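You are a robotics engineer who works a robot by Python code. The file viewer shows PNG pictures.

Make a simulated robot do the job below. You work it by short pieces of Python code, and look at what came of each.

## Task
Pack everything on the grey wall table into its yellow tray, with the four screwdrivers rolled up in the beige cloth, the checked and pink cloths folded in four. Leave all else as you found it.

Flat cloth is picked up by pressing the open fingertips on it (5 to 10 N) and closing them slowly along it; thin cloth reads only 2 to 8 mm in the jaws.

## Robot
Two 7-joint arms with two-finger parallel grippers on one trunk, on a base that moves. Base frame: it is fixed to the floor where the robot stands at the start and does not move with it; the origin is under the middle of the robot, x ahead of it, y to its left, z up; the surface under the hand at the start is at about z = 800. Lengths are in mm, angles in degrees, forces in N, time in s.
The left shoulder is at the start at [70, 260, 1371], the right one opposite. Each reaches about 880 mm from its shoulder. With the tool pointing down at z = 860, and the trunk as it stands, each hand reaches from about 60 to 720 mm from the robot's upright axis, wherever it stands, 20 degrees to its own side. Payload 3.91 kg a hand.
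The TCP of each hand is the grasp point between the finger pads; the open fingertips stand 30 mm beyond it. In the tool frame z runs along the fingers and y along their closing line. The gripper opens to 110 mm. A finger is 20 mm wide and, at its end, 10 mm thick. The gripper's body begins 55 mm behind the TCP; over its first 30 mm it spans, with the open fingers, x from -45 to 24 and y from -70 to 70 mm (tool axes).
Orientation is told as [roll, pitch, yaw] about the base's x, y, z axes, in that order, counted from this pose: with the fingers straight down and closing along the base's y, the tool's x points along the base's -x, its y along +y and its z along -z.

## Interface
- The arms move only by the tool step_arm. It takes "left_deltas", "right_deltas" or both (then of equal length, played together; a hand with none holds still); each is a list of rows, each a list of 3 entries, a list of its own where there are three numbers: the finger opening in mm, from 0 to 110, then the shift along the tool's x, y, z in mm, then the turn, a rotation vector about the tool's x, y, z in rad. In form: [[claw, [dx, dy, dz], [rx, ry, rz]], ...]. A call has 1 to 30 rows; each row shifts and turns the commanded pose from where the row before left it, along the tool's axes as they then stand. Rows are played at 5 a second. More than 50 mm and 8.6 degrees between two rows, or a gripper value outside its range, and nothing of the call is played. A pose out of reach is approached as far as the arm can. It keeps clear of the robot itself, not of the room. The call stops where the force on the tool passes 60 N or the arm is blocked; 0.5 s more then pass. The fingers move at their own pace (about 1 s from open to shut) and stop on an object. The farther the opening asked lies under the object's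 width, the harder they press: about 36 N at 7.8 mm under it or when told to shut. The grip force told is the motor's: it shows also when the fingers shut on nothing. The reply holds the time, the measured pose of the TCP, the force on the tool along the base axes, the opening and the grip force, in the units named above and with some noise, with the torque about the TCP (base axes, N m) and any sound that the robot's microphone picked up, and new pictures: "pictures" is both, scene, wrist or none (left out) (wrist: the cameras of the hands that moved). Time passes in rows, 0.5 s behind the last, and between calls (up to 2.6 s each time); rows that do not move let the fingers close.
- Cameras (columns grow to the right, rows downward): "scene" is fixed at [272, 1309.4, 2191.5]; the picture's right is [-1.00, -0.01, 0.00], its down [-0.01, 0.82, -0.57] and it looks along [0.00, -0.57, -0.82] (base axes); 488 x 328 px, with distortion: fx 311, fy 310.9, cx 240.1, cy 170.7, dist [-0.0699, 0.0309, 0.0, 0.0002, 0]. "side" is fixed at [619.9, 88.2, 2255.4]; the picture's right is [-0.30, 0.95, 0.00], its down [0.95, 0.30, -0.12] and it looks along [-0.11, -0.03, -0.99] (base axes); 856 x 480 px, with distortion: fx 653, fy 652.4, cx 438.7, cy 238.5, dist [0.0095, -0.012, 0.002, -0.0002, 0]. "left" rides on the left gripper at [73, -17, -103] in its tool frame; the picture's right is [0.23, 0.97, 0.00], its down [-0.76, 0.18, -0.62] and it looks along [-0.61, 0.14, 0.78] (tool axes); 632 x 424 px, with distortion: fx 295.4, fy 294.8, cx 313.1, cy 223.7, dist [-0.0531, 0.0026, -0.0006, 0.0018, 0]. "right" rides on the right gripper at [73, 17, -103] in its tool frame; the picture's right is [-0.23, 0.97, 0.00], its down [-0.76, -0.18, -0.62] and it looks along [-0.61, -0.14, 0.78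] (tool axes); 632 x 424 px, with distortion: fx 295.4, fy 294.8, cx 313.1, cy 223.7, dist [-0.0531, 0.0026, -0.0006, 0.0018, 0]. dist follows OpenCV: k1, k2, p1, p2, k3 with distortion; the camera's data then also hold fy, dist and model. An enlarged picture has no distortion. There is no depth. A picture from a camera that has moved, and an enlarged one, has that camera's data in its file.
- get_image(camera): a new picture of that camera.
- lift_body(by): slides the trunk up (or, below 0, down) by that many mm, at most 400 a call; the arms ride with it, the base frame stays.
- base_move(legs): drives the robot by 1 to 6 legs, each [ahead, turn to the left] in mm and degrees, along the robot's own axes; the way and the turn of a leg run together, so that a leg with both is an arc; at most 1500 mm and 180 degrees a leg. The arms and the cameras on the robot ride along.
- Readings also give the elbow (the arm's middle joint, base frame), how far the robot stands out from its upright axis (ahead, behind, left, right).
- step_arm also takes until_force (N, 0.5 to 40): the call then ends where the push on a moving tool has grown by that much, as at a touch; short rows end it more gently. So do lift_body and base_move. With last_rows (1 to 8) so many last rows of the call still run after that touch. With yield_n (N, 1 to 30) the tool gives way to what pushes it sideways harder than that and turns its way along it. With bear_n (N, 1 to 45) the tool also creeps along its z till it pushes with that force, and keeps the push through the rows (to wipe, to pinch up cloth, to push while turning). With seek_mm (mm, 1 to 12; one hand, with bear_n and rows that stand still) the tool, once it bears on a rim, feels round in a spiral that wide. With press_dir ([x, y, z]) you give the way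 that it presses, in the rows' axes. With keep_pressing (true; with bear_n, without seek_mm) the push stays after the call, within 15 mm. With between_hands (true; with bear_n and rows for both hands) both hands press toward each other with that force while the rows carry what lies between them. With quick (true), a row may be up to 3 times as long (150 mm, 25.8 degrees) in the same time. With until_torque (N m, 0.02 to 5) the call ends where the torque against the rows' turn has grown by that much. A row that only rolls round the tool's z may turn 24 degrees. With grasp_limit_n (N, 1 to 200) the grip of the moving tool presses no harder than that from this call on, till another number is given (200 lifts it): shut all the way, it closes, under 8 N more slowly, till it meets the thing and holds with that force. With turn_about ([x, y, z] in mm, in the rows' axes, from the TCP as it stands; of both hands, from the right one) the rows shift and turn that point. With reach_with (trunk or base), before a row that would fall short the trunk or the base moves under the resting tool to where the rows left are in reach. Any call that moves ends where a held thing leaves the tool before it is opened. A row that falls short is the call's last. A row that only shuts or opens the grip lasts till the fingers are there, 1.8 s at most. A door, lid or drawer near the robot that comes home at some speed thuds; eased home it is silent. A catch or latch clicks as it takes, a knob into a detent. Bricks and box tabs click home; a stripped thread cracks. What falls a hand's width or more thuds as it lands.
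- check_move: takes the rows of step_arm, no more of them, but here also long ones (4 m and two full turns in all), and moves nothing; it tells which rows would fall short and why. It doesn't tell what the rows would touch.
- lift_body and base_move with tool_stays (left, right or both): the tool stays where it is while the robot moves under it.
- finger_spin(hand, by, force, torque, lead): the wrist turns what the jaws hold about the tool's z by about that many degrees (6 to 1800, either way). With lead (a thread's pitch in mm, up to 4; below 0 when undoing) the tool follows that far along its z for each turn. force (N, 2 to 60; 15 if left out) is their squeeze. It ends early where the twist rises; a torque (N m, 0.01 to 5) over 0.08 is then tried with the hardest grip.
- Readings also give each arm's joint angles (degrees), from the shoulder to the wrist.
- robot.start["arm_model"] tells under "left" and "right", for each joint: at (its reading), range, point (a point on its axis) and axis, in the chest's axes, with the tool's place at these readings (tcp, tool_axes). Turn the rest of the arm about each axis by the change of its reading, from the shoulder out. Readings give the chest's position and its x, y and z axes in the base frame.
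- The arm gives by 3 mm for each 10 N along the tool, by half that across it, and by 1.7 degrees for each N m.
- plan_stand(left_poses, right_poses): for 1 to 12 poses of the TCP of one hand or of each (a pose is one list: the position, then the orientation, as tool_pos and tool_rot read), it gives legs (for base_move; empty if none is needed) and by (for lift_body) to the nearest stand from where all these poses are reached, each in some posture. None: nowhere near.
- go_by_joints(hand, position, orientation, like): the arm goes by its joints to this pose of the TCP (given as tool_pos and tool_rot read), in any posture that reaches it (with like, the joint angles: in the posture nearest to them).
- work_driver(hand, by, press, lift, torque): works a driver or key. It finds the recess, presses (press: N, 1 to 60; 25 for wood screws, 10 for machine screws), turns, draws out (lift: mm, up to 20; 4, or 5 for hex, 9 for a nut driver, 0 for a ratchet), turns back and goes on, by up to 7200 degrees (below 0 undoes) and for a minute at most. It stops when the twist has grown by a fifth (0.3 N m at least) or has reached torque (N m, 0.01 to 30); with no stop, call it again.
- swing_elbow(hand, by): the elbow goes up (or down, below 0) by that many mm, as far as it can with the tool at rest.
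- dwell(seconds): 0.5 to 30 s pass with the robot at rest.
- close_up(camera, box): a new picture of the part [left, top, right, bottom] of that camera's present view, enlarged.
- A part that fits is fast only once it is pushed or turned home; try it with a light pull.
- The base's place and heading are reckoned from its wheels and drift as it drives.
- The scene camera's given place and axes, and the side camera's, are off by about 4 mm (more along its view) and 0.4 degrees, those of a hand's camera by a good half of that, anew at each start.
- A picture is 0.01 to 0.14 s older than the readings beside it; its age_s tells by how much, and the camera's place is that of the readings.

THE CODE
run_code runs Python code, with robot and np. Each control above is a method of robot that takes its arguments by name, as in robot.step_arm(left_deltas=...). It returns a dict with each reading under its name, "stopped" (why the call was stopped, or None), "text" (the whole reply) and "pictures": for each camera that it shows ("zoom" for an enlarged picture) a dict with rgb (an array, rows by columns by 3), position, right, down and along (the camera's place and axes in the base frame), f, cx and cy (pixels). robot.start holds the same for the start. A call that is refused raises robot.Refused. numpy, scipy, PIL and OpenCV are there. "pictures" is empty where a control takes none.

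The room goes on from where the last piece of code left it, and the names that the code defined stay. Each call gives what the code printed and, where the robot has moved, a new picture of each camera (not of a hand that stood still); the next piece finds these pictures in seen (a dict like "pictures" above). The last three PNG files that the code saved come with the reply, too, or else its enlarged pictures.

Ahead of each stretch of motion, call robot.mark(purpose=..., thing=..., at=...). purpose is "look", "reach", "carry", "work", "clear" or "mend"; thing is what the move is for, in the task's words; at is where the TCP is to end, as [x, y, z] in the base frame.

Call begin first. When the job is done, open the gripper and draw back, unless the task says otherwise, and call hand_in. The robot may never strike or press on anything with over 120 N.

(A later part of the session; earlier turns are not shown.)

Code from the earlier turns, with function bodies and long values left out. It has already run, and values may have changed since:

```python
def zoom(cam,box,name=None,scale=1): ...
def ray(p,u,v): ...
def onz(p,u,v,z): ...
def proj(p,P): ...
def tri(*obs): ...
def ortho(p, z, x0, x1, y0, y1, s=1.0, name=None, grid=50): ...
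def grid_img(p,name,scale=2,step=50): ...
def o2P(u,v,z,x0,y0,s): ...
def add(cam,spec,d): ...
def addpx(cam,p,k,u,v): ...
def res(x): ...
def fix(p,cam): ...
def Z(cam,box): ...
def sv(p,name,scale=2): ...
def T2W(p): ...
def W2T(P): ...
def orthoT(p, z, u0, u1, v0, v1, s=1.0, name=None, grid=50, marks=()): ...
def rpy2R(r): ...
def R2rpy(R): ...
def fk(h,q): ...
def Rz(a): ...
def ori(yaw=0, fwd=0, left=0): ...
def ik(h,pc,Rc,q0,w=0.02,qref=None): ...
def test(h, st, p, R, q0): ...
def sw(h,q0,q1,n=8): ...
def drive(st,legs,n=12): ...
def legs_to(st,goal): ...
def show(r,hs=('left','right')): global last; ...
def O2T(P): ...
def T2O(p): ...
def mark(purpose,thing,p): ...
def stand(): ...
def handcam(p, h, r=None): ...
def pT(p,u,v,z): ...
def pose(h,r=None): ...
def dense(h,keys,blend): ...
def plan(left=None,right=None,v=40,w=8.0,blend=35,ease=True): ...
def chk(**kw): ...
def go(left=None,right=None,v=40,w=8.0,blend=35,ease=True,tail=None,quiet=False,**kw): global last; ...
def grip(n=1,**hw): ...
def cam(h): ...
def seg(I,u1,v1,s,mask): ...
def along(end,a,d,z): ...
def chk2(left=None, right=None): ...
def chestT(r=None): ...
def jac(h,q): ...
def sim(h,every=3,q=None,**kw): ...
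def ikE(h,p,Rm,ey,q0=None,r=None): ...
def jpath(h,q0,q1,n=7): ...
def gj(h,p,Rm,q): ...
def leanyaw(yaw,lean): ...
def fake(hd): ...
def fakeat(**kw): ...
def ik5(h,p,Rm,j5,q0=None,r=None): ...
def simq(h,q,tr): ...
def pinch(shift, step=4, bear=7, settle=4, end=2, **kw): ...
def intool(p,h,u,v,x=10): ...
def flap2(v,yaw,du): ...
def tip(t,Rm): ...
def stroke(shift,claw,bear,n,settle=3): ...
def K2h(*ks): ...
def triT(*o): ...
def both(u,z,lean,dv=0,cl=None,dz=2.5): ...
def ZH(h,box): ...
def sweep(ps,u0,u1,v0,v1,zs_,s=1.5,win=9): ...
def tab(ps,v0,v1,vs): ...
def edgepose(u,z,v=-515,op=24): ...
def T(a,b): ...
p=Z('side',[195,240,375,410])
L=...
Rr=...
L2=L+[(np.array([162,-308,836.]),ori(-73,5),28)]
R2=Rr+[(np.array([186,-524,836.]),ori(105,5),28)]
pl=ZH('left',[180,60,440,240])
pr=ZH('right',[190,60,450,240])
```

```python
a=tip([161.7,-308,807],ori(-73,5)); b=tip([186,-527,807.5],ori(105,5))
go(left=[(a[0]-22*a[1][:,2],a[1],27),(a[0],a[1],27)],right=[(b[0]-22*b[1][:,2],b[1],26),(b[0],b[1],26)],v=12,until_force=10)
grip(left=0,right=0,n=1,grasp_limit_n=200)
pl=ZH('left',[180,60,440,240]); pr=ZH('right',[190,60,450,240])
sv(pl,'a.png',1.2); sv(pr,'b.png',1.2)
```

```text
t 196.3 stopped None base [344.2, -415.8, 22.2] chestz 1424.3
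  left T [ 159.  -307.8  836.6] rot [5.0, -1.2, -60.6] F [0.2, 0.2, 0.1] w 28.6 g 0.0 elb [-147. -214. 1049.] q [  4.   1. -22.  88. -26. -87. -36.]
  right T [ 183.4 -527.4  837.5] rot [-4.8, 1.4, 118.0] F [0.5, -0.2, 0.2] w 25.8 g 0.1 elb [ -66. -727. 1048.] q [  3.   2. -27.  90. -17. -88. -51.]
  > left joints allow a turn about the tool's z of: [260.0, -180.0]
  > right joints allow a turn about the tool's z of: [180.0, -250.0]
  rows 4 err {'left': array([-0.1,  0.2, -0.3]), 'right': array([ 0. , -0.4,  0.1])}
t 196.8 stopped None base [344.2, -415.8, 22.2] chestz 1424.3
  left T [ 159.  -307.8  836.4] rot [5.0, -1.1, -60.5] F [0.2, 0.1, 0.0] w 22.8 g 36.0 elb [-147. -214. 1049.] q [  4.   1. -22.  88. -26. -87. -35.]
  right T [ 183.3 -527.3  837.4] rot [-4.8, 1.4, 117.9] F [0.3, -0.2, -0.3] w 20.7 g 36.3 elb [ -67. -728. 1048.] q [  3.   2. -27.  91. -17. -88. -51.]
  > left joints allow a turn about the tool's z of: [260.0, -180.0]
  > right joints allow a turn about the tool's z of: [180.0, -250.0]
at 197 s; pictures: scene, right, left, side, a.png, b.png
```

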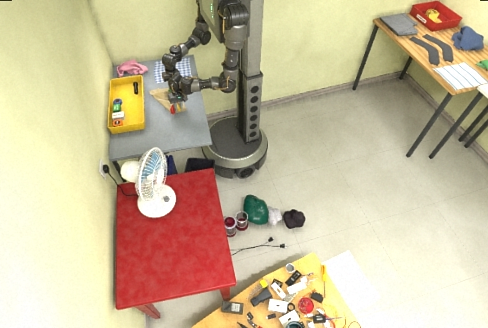

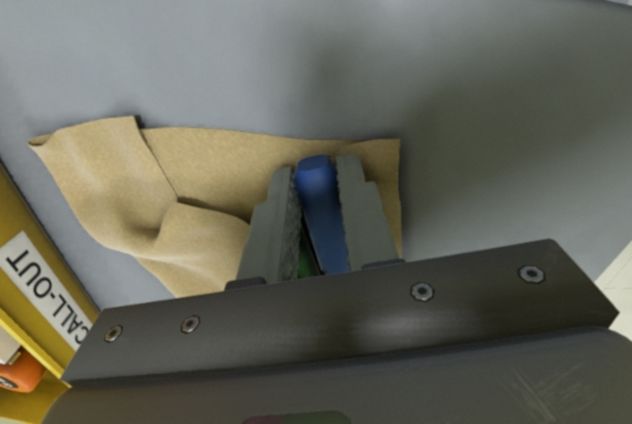

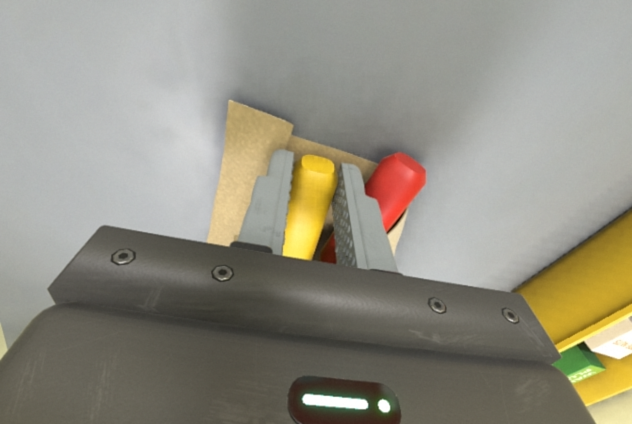

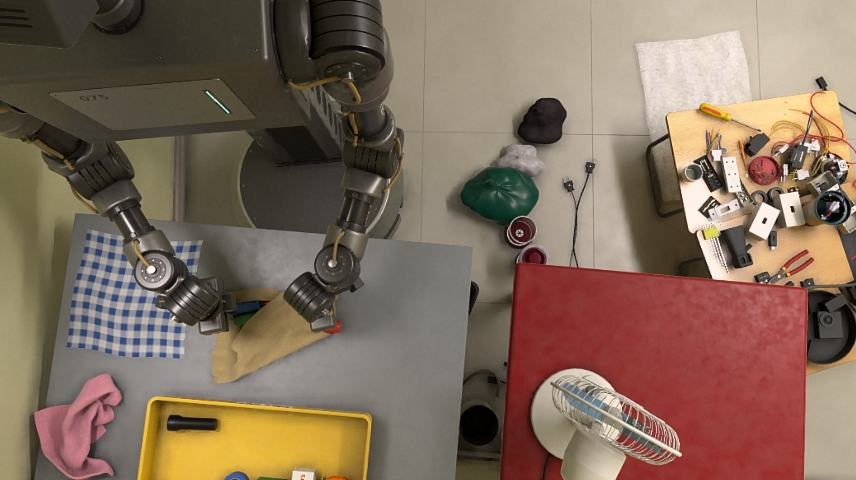

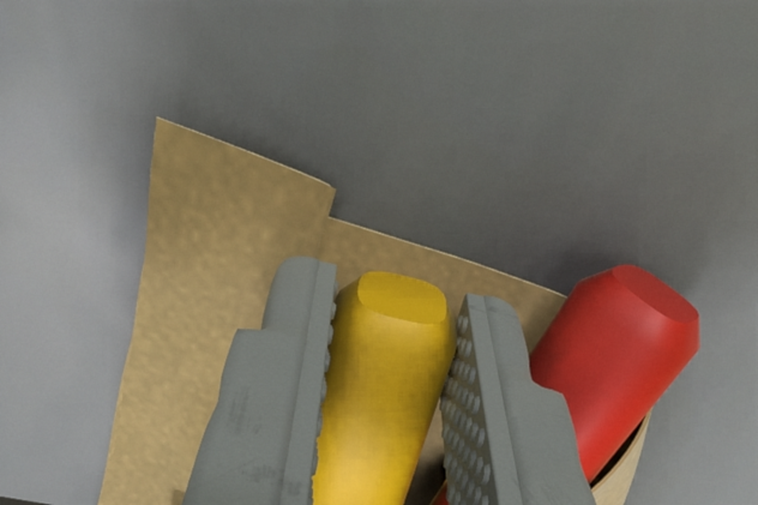

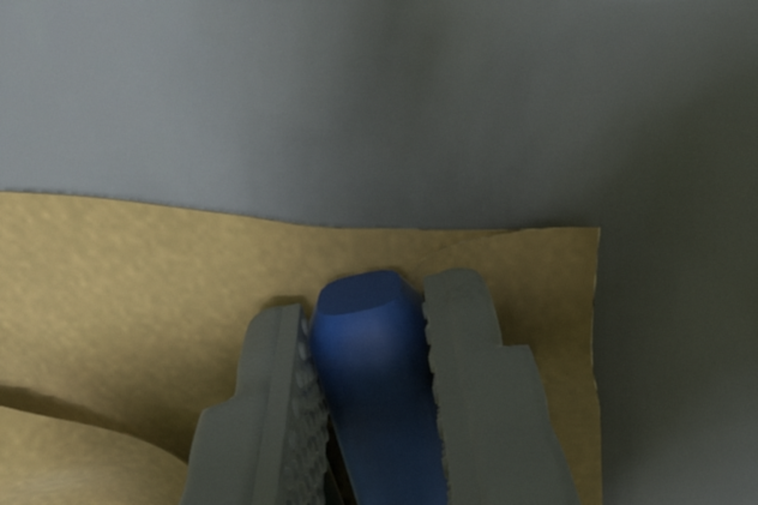

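```python
mark('mend','screwdrivers',[100,-55,836])
L=[(np.array([155,-295,841.]),ori(-73,5),0),(np.array([127,-203,843.]),ori(-73,5),0),(np.array([100,-62,845.]),ori(-90,5),0),(np.array([100,-55,835.5]),ori(-90,5),0)]
Rr=[(np.array([186.5,-539,842.]),ori(105,5),0),(np.array([209,-624,845.]),ori(105,5),0),(np.array([165,-690,847.]),ori(90,5),0),(np.array([163,-692,837.3]),ori(90,5),0)]
sim('left',left=L,right=Rr,v=25); sim('right',left=L,right=Rr,v=25); chk(left=L,right=Rr,v=25)
```

```text
0 [ 159. -308.  836.] [  4.   1. -22.  88. -25. -87. -35.] elb chest [ 127.  258. -375.] T [-147. -213. 1049.]
3 [ 141. -250.  842.] [ -0.   1.  -9.  94. -31. -88. -43.] elb chest [  98.  262. -379.] T [-176. -214. 1046.]
6 [ 123. -180.  843.] [ -3.  -1.   7.  96. -38. -88. -55.] elb chest [  83.  259. -379.] T [-190. -220. 1045.]
9 [ 109. -110.  844.] [ -0.  -2.  24.  95. -47. -89. -70.] elb chest [  95.  257. -379.] T [-178. -219. 1046.]
12 [100. -55. 836.] [  2.   1.  32.  90. -52. -87. -79.] elb chest [ 110.  281. -377.] T [-168. -194. 1047.]
0 [ 183. -527.  837.] [  3.   2. -27.  91. -17. -88. -51.] elb chest [ 118. -262. -377.] T [ -67. -728. 1048.]
3 [ 198. -581.  843.] [  0.   3. -16.  94. -21. -89. -58.] elb chest [ 100. -269. -378.] T [ -83. -737. 1046.]
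6 [ 199. -634.  845.] [ -3.   2.  -5.  98. -24. -89. -64.] elb chest [  78. -270. -379.] T [-104. -742. 1045.]
9 [ 180. -667.  846.] [ -8.   1.   1. 102. -22. -89. -64.] elb chest [  49. -267. -379.] T [-133. -744. 1045.]
12 [ 163. -692.  837.] [-11.   1.   5. 103. -21. -87. -63.] elb chest [  27. -267. -377.] T [-155. -748. 1047.]
rows 12
every row is in reach
at 197 s; pictures: scene, side
```

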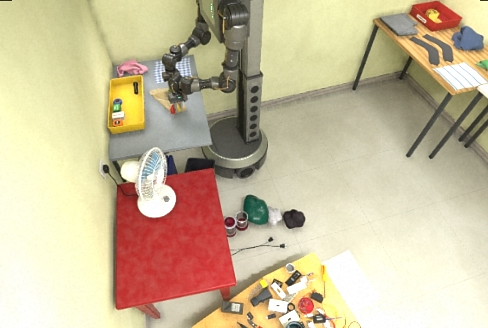

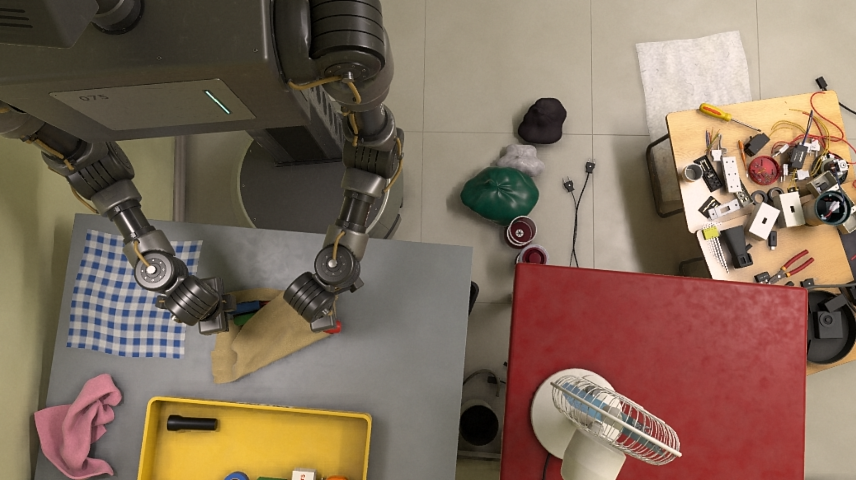

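```python
go(left=[L[0],(np.array([142,-252,842.]),ori(-73,5),0)],right=[Rr[0],(np.array([197,-580,844.]),ori(105,5),0)],v=16)
p=Z('side',[165,230,405,410]); sv(p,'c.png',1.2)
```

```text
t 198.3 stopped None base [344.2, -415.8, 22.2] chestz 1424.3
  left T [ 141.9 -252.2  842. ] rot [4.7, -1.6, -60.5] F [0.3, 0.1, -0.4] w 22.8 g 36.1 elb [-175. -215. 1046.] q [ -0.   1.  -9.  94. -31. -88. -43.]
  right T [ 197.  -579.5  844.3] rot [-4.8, 1.5, 117.5] F [-0.1, -0.1, -0.8] w 20.7 g 36.3 elb [ -83. -738. 1046.] q [  0.   3. -16.  94. -21. -89. -58.]
  > left joints allow a turn about the tool's z of: [260.0, -230.0]
  > right joints allow a turn about the tool's z of: [320.0, -170.0]
  rows 5 err {'left': array([-0.1, -0.2,  0. ]), 'right': array([-0. ,  0.5,  0.3])}
at 198 s; pictures: scene, right, left, side, c.png
```

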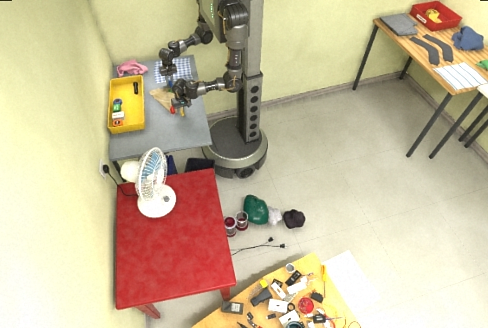

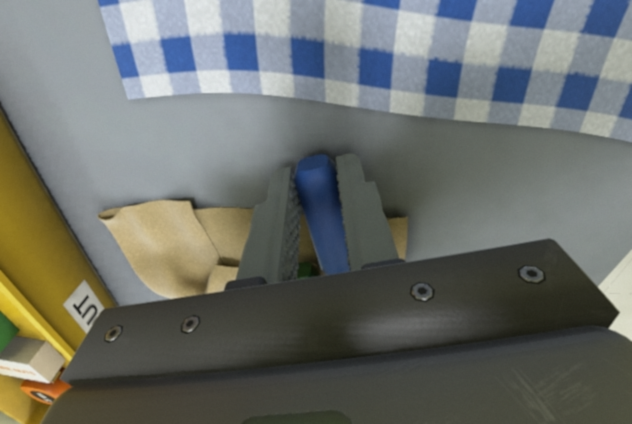

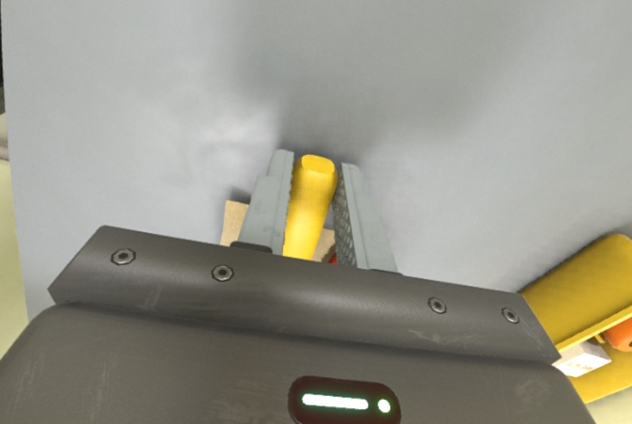

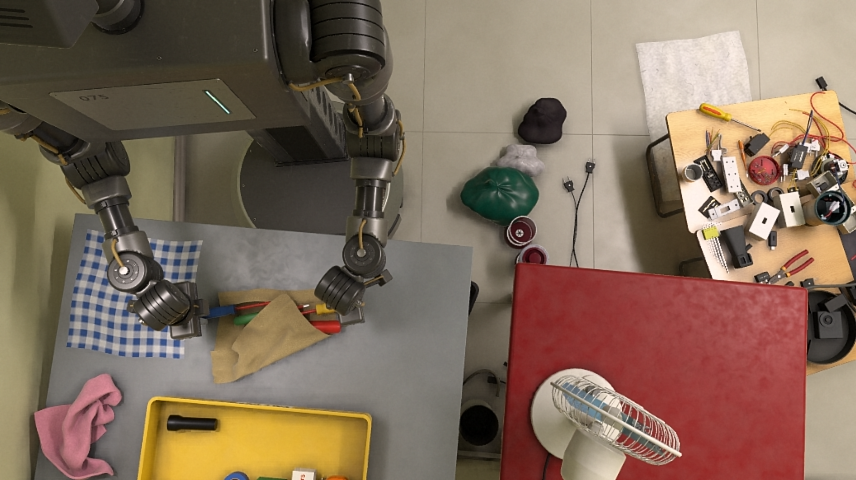

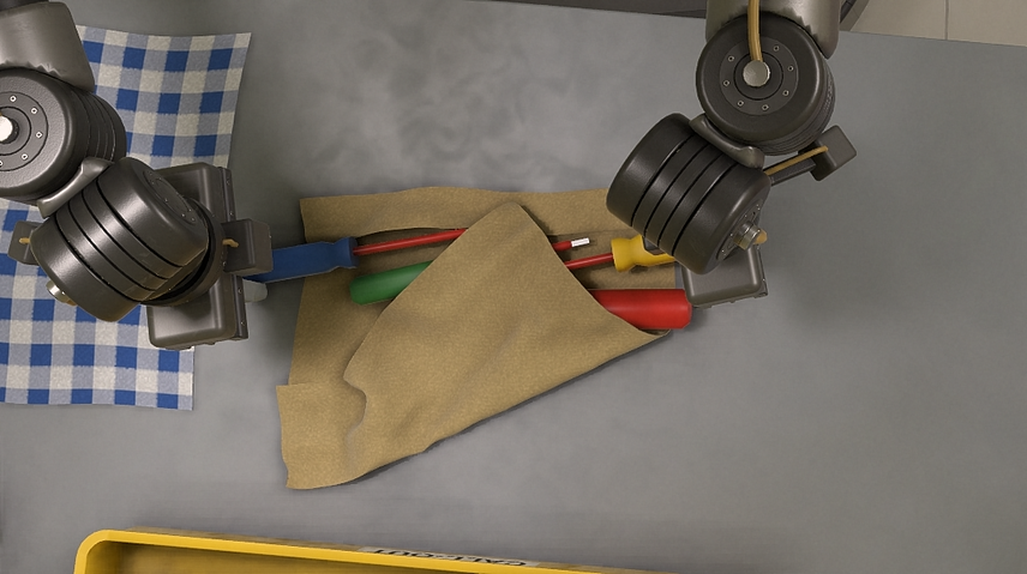

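```python
go(left=L[1:],right=Rr[1:],v=[25,28,10])
grip(left=34,right=32)
p=Z('side',[165,230,405,410]); orthoT(p,812,100,300,-560,-250,4,'c.png',grid=10)
p0=Z('side',[100,215,480,430]); sv(p0,'b.png',1.4)
```

```text
t 200.5 stopped None base [344.2, -415.8, 22.2] chestz 1424.4
  left T [ 99.2 -54.7 836.5] rot [5.0, -0.5, -77.2] F [-0.5, 0.6, 2.4] w 22.8 g 36.1 elb [-164. -197. 1048.] q [  2.   0.  33.  90. -53. -87. -79.]
  right T [ 163.1 -692.6  837.3] rot [-5.0, -0.3, 103.0] F [0.0, -0.1, 0.8] w 20.7 g 35.9 elb [-156. -745. 1047.] q [-11.   0.   6. 103. -22. -87. -64.]
  > left joints allow a turn about the tool's z of: [170.0, -290.0]
  > right joints allow a turn about the tool's z of: [330.0, -170.0]
  rows 10 err {'left': array([-0.8,  0.3,  1. ]), 'right': array([ 0.1, -0.6,  0. ])}
t 201.3 stopped None base [344.2, -415.8, 22.2] chestz 1424.3
  left T [ 99.4 -55.3 835.3] rot [5.1, 0.0, -77.2] F [0.3, 0.0, 0.2] w 33.7 g 0.0 elb [-168. -194. 1047.] q [  2.   1.  32.  90. -53. -86. -79.]
  right T [ 162.9 -692.5  836.9] rot [-5.0, -0.3, 103.0] F [-0.1, -0.1, -0.3] w 31.6 g 0.1 elb [-156. -745. 1047.] q [-11.   0.   6. 103. -22. -87. -64.]
  > left joints allow a turn about the tool's z of: [170.0, -290.0]
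  > right joints allow a turn about the tool's z of: [330.0, -170.0]
at 201 s; pictures: scene, right, left, side, c.png, b.png
```

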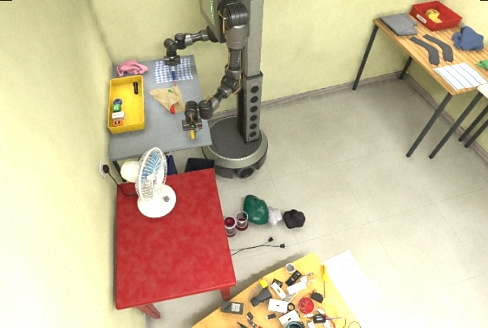

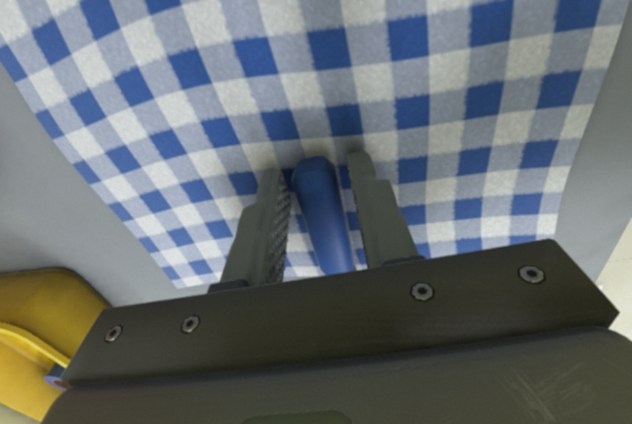

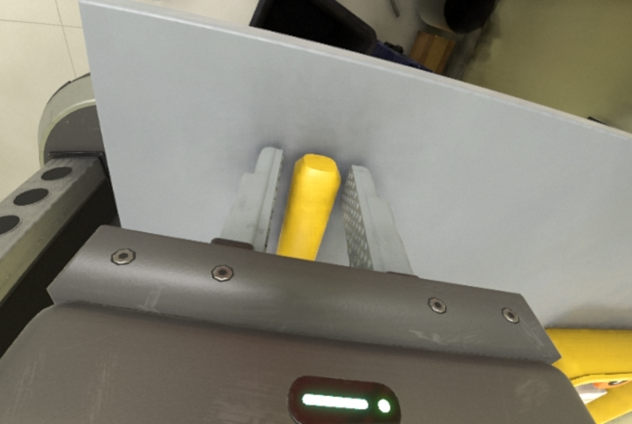

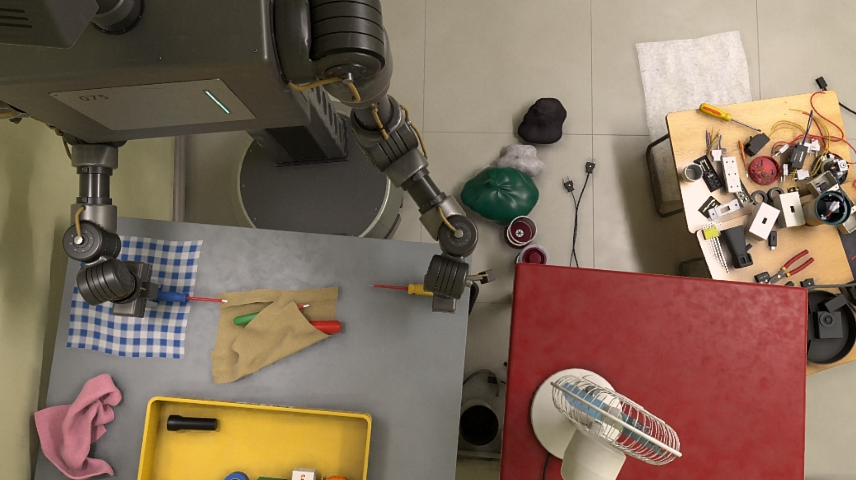

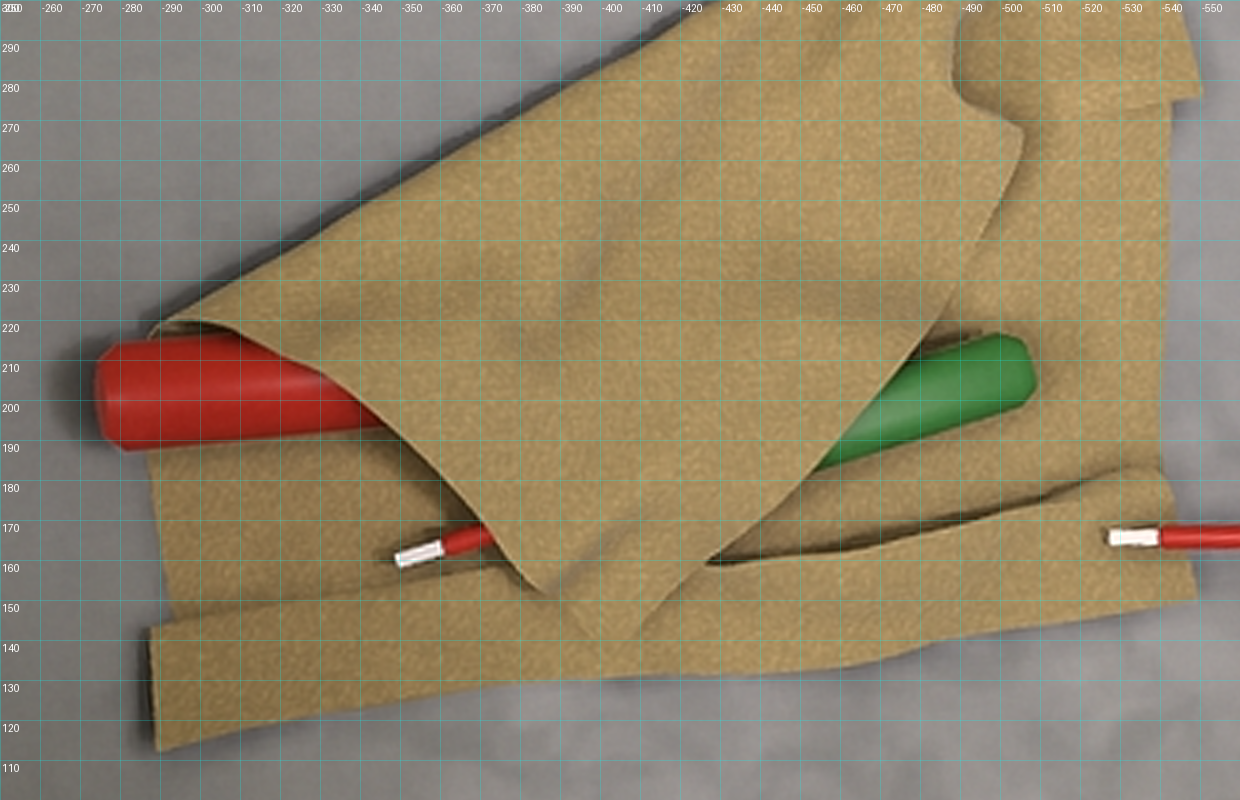

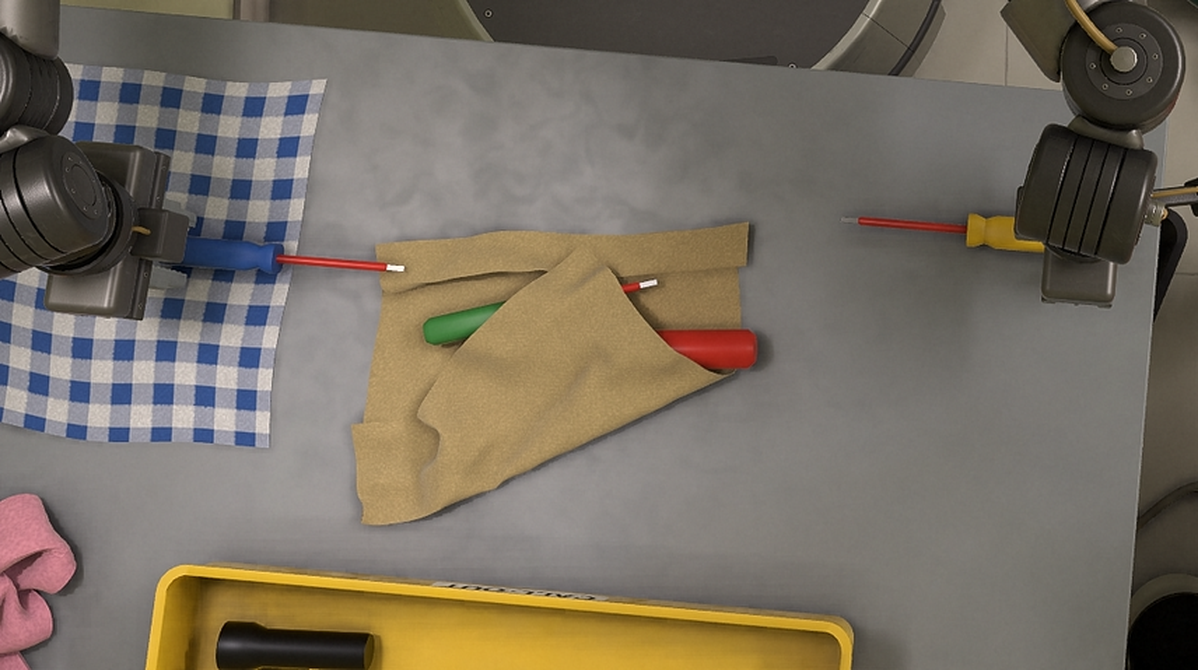

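```python
mark('mend','screwdrivers',[199,-284,836])
Ra,Rb=ori(-86,5),ori(106,5)
L=[(np.array([99,-57,868.]),ori(-90,5),34),(np.array([180,-225,875.]),Ra,32),(tip([200,-256,810],Ra)[0],Ra,31),(tip([201.7,-284,806.5],Ra)[0],Ra,31)]
Rr=[(np.array([162,-692,868.]),ori(90,5),32),(np.array([208,-555,875.]),ori(104,5),28),(tip([212,-524,810],Rb)[0],Rb,27),(tip([204.5,-497,806.5],Rb)[0],Rb,27)]
chk(left=L,right=Rr,v=[25,45,25,12],blend=15)
go(left=L,right=Rr,v=[25,45,25,12],blend=15)
pl=ZH('left',[180,60,440,240]); pr=ZH('right',[190,60,450,240])
sv(pl,'a.png',1.2); sv(pr,'b.png',1.2)
```

```text
rows 11
every row is in reach
t 203.9 stopped None base [344.2, -415.8, 22.2] chestz 1424.3
  left T [ 200.  -282.9  836.3] rot [4.6, -0.2, -73.3] F [-0.8, 2.1, -0.2] w 30.9 g 0.1 elb [-103. -207. 1058.] q [ 11.   1. -16.  80. -37. -85. -43.]
  right T [ 203.4 -497.5  835.4] rot [-4.5, 1.7, 118.0] F [0.7, -2.1, -0.1] w 28.6 g 0.0 elb [ -35. -707. 1054.] q [  8.   0. -29.  84. -20. -87. -46.]
  > left joints allow a turn about the tool's z of: [250.0, -170.0]
  > right joints allow a turn about the tool's z of: [150.0, -250.0]
  rows 11 err {'left': array([ 0.9,  1.1, -0.1]), 'right': array([ 1.5, -0.5, -1. ])}
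at 204 s; pictures: scene, right, left, side, a.png, b.png
```

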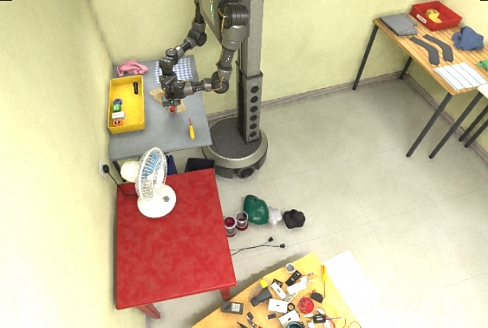

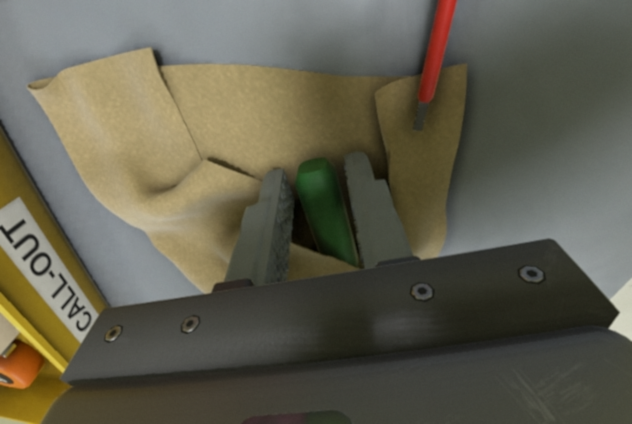

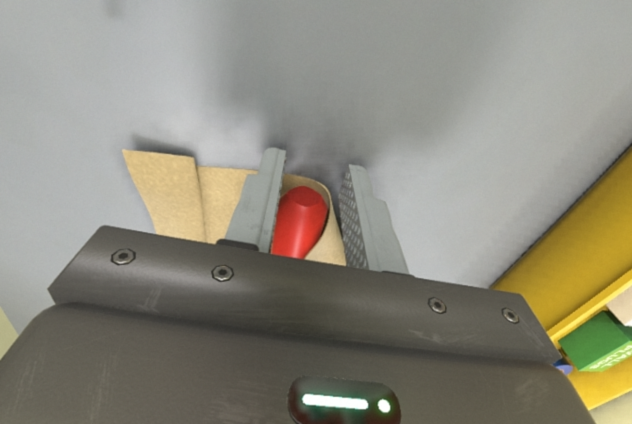

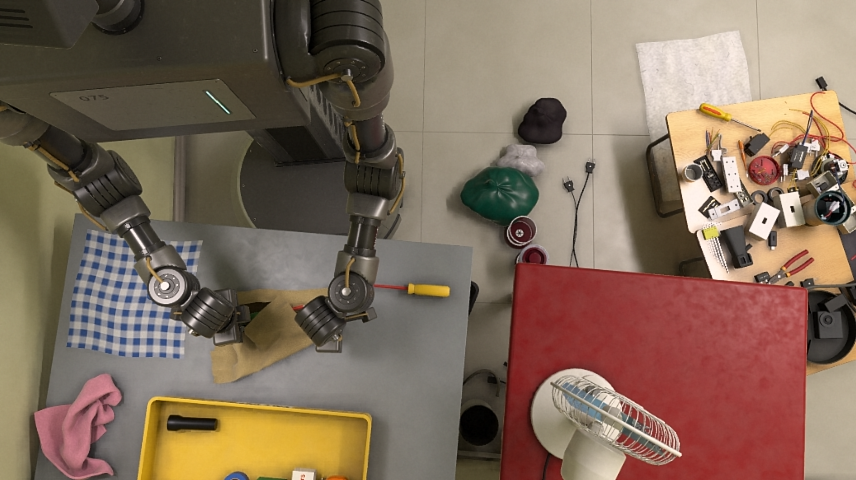

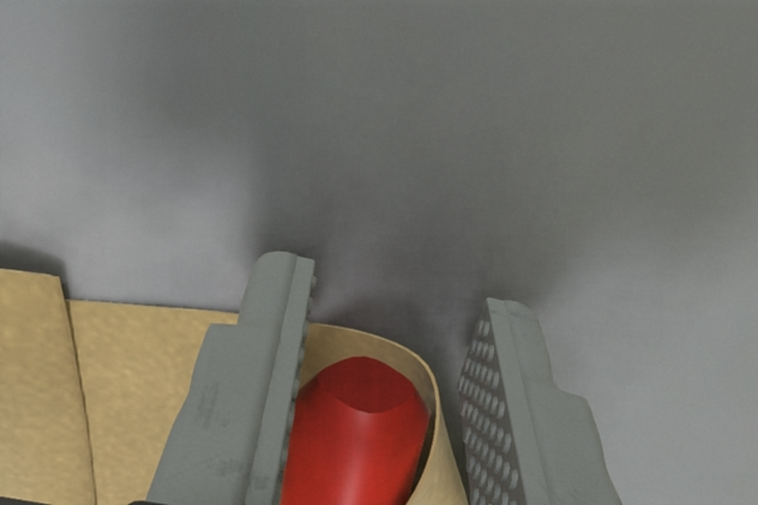

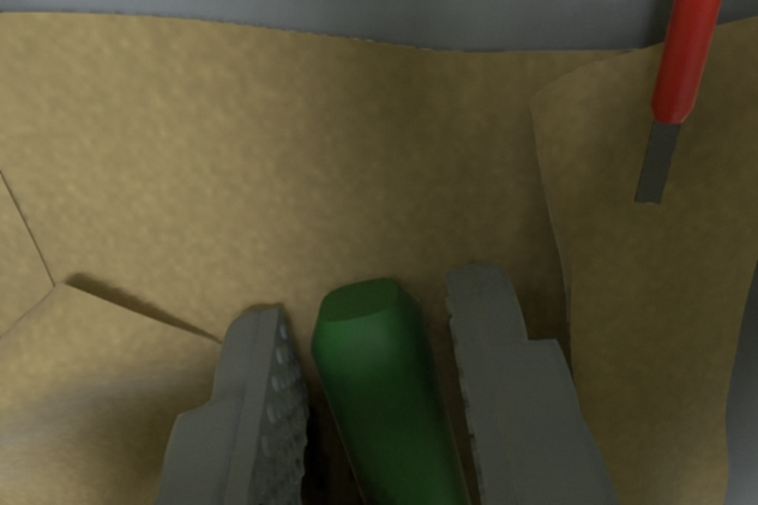

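```python
pl=cam('left'); orthoT(ZH('left',[200,120,400,260]),813,150,250,-370,-260,8,'a.png',grid=10)
p2=Z('scene',[150,85,195,120]); sv(p2,'b.png',2)
p=Z('side',[165,230,405,410]); orthoT(p,812,100,300,-560,-250,4,'c.png',grid=10)
```

```text
at 204 s; pictures: a.png, b.png, c.png
```

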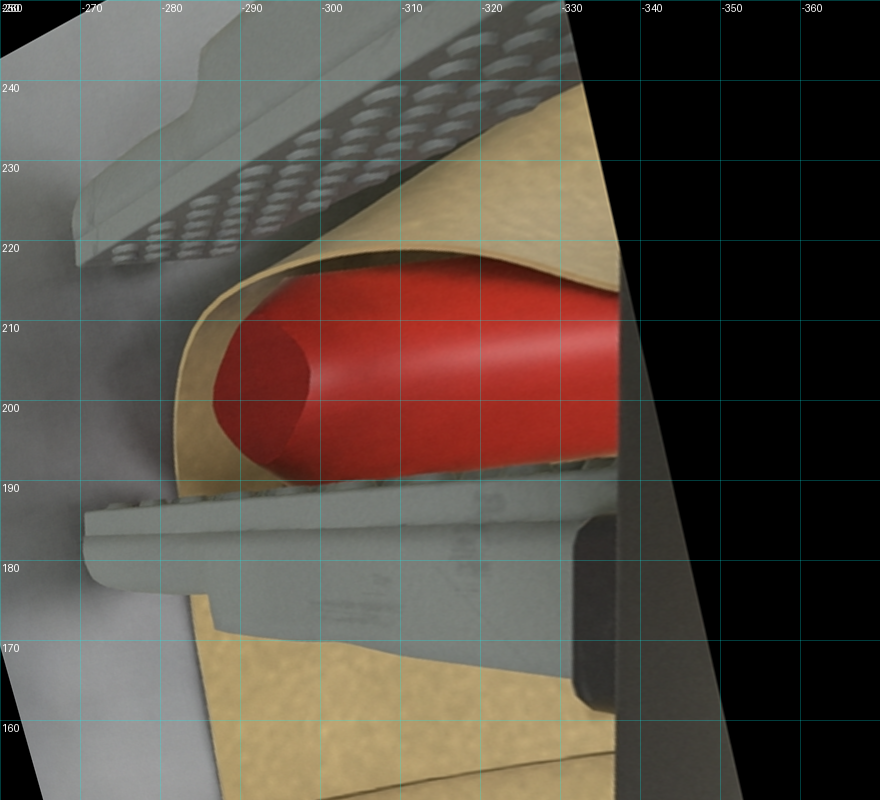

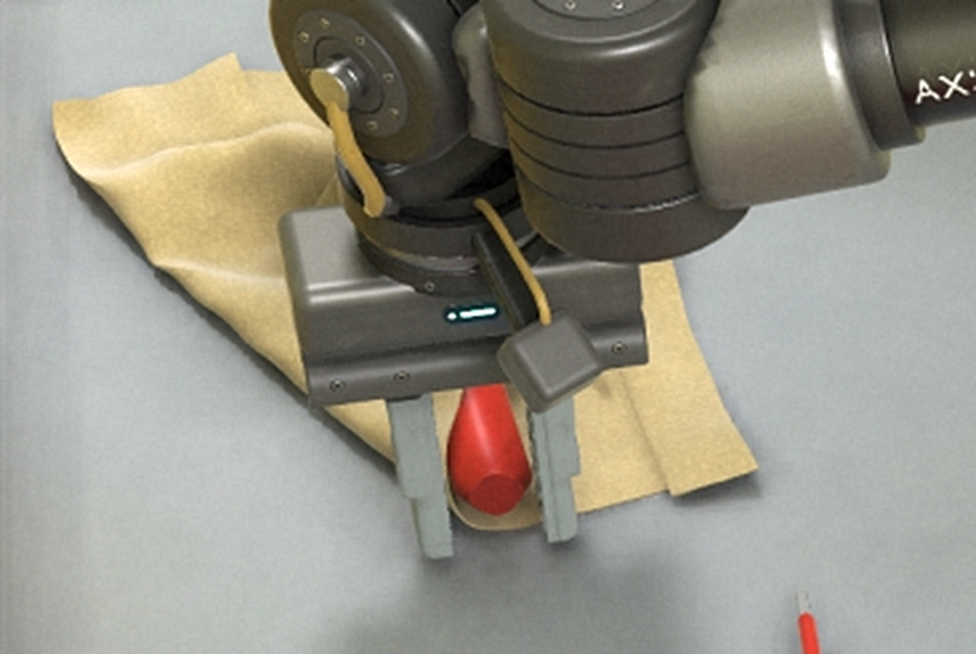

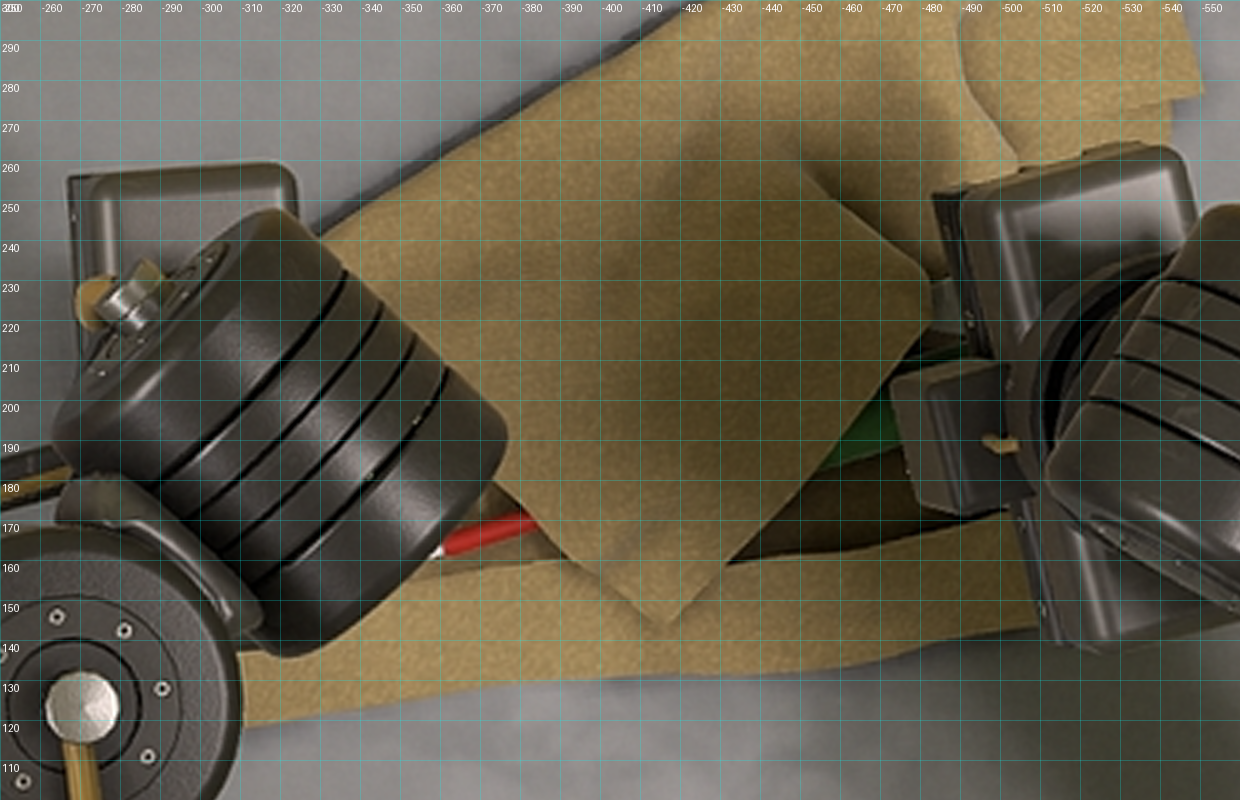

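```python
grip(right=0)
L=[(np.array([199,-280,846.]),Ra,33),(np.array([198,-290,866.]),Ra,33),(np.array([198,-303,868.]),Ra,32),(np.array([198,-303,866.]),Ra,32)]
Rr=[(np.array([207,-510,841.]),ori(106,5),0),(np.array([232,-600,846.]),ori(106,5),0),(np.array([237,-694,847.]),ori(90,5),0),(np.array([237,-696,836.5]),ori(90,5),0)]
go(left=L,right=Rr,v=[14,28,28,10],blend=20)
grip(right=31)
pl=ZH('left',[200,60,420,240]); sv(pl,'a.png',1.3); orthoT(pl,813,150,250,-370,-260,8,'b.png',grid=10)
p2=Z('scene',[150,85,195,120]); sv(p2,'c.png',2)
```

```text
t 204.6 stopped None base [344.2, -415.8, 22.2] chestz 1424.3
  right T [ 203.1 -497.6  836.3] rot [-4.7, 1.4, 118.3] F [1.1, -2.4, -0.4] w 19.7 g 36.3 elb [ -37. -706. 1054.] q [  8.   0. -29.  84. -20. -87. -47.]
  > right joints allow a turn about the tool's z of: [150.0, -250.0]
t 207.0 stopped None base [344.2, -415.8, 22.2] chestz 1424.4
  left T [ 198.  -303.8  866.4] rot [5.1, -0.4, -73.4] F [0.6, 0.2, 0.0] w 33.7 g 0.1 elb [-108. -230. 1057.] q [ 10.  -3. -15.  86. -38. -91. -42.]
  right T [ 237.6 -695.7  836.4] rot [-4.8, 0.3, 102.8] F [0.2, -0.2, 0.6] w 19.7 g 36.0 elb [ -78. -744. 1047.] q [  0.   2.   7.  92. -28. -87. -60.]
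  > left joints allow a turn about the tool's z of: [180.0, -230.0]
  > right joints allow a turn about the tool's z of: [210.0, -210.0]
  rows 10 err {'left': array([ 0. , -0.8,  0.4]), 'right': array([ 0.6,  0.3, -0.1])}
t 207.8 stopped None base [344.2, -415.8, 22.2] chestz 1424.3
  right T [ 237.4 -695.1  835.9] rot [-4.9, 0.0, 102.8] F [0.2, -0.3, -0.5] w 30.6 g 0.1 elb [ -78. -743. 1047.] q [  0.   2.   7.  92. -28. -87. -60.]
  > right joints allow a turn about the tool's z of: [210.0, -210.0]
at 208 s; pictures: scene, right, left, side, a.png, b.png, c.png
```

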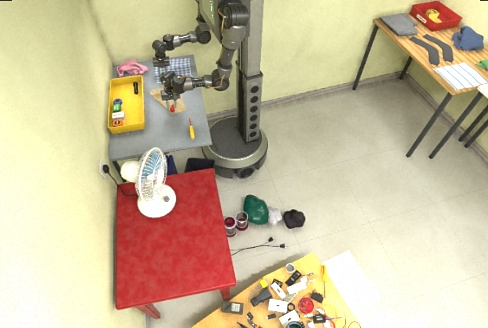

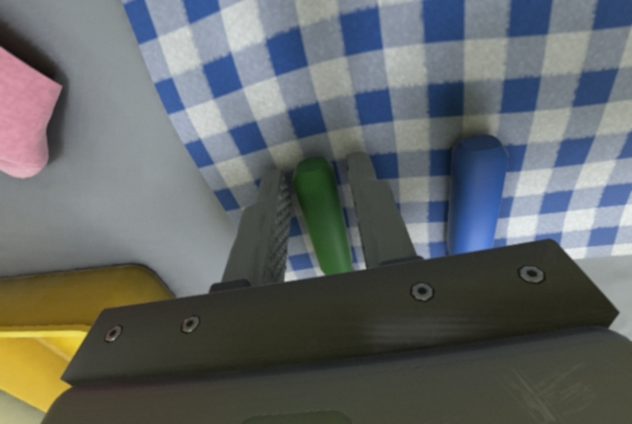

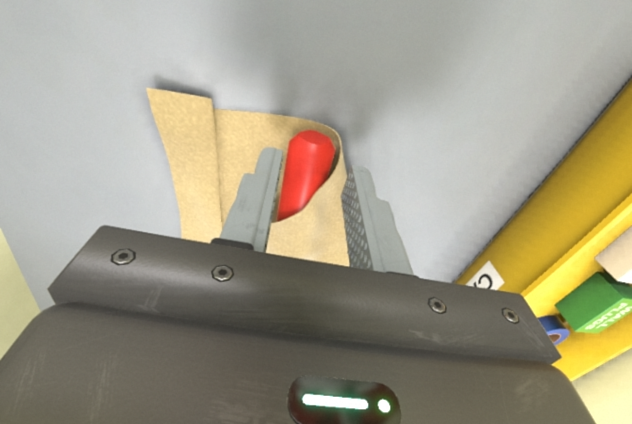

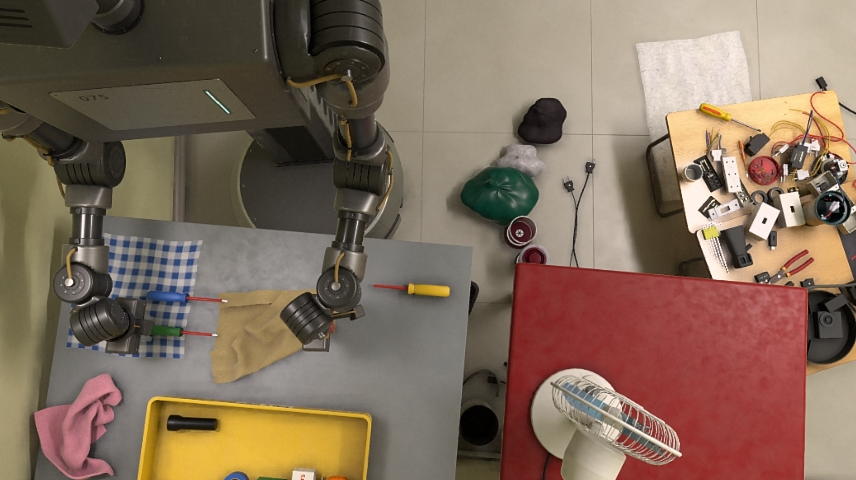

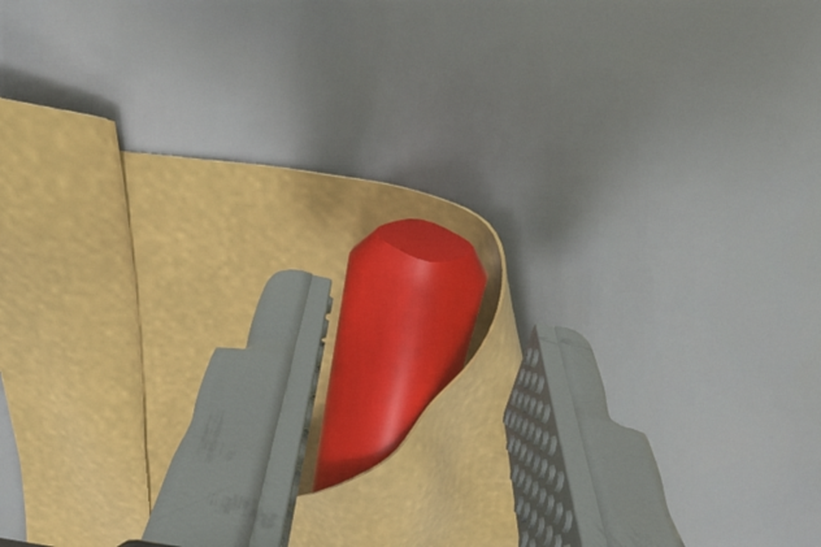

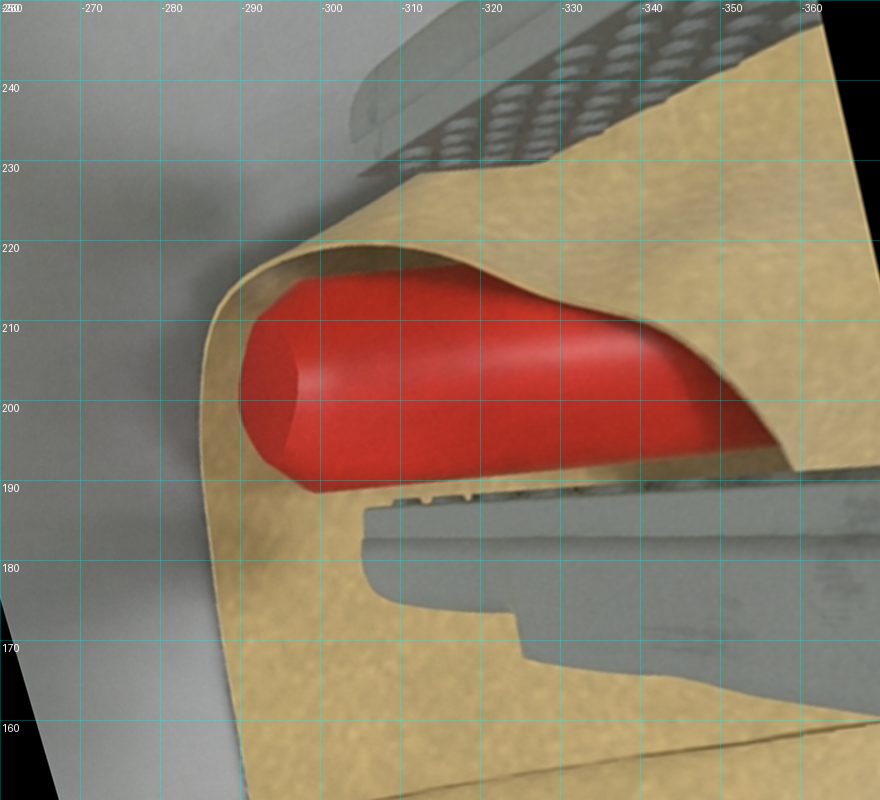

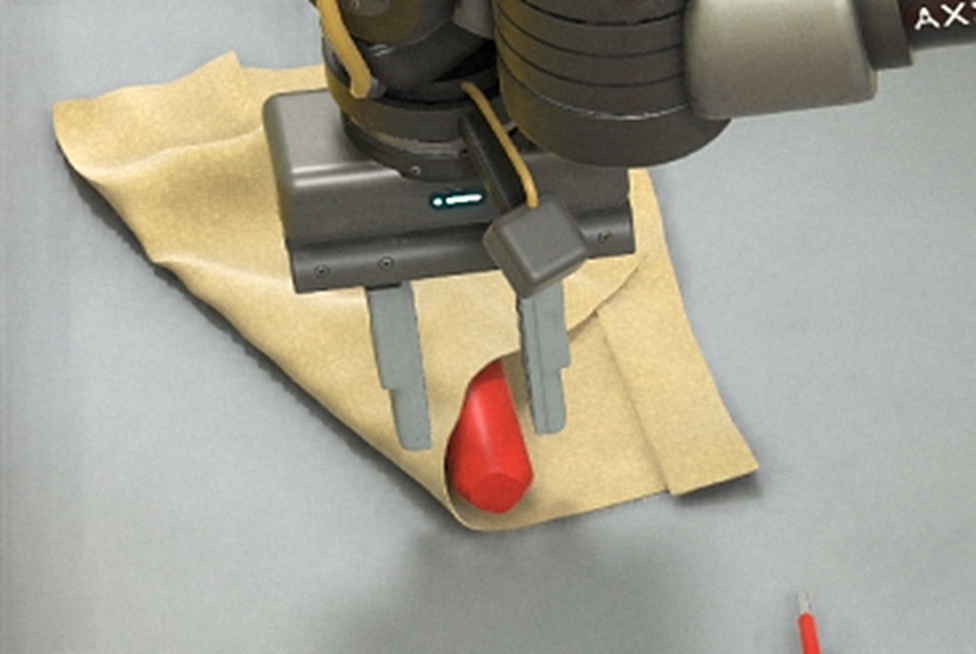

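```python
a=tip([199.2,-301,806.5],Ra)
Rc=ori(100,0)
L=[(a[0]-26*Ra[:,2],Ra,33),(a[0]-16*Ra[:,2],Ra,33),(a[0],Ra,33)]
Rr=[(np.array([236,-694,868.]),ori(90,5),32),(np.array([190,-570,880.]),ori(96,5),34),(np.array([165,-508,862.]),ori(99,3),34)]
chk(left=L,right=Rr,v=[22,40,25],blend=15)
go(left=L,right=Rr,v=[22,40,25],blend=15)
pl=ZH('left',[200,60,420,240]); sv(pl,'a.png',1.3)
p2=Z('scene',[150,85,195,120]); sv(p2,'c.png',2)
```

```text
rows 9
every row is in reach
t 210.1 stopped None base [344.2, -415.8, 22.2] chestz 1424.6
  left T [ 195.8 -300.5  836.2] rot [5.1, -0.4, -73.0] F [0.6, 0.1, 0.2] w 33.7 g 0.1 elb [-105. -210. 1058.] q [ 11.   1. -20.  81. -36. -84. -40.]
  right T [ 165.2 -507.8  861.9] rot [-2.9, 0.5, 111.8] F [0.2, -0.3, -0.4] w 33.7 g 0.1 elb [ -77. -707. 1048.] q [  2.  -1. -25.  94. -22. -95. -42.]
  > left joints allow a turn about the tool's z of: [250.0, -160.0]
  > right joints allow a turn about the tool's z of: [290.0, -170.0]
  rows 9 err {'left': array([-0.8,  0.5, -0.2]), 'right': array([ 0.2,  0.2, -0.1])}
at 210 s; pictures: scene, right, left, side, a.png, c.png
```

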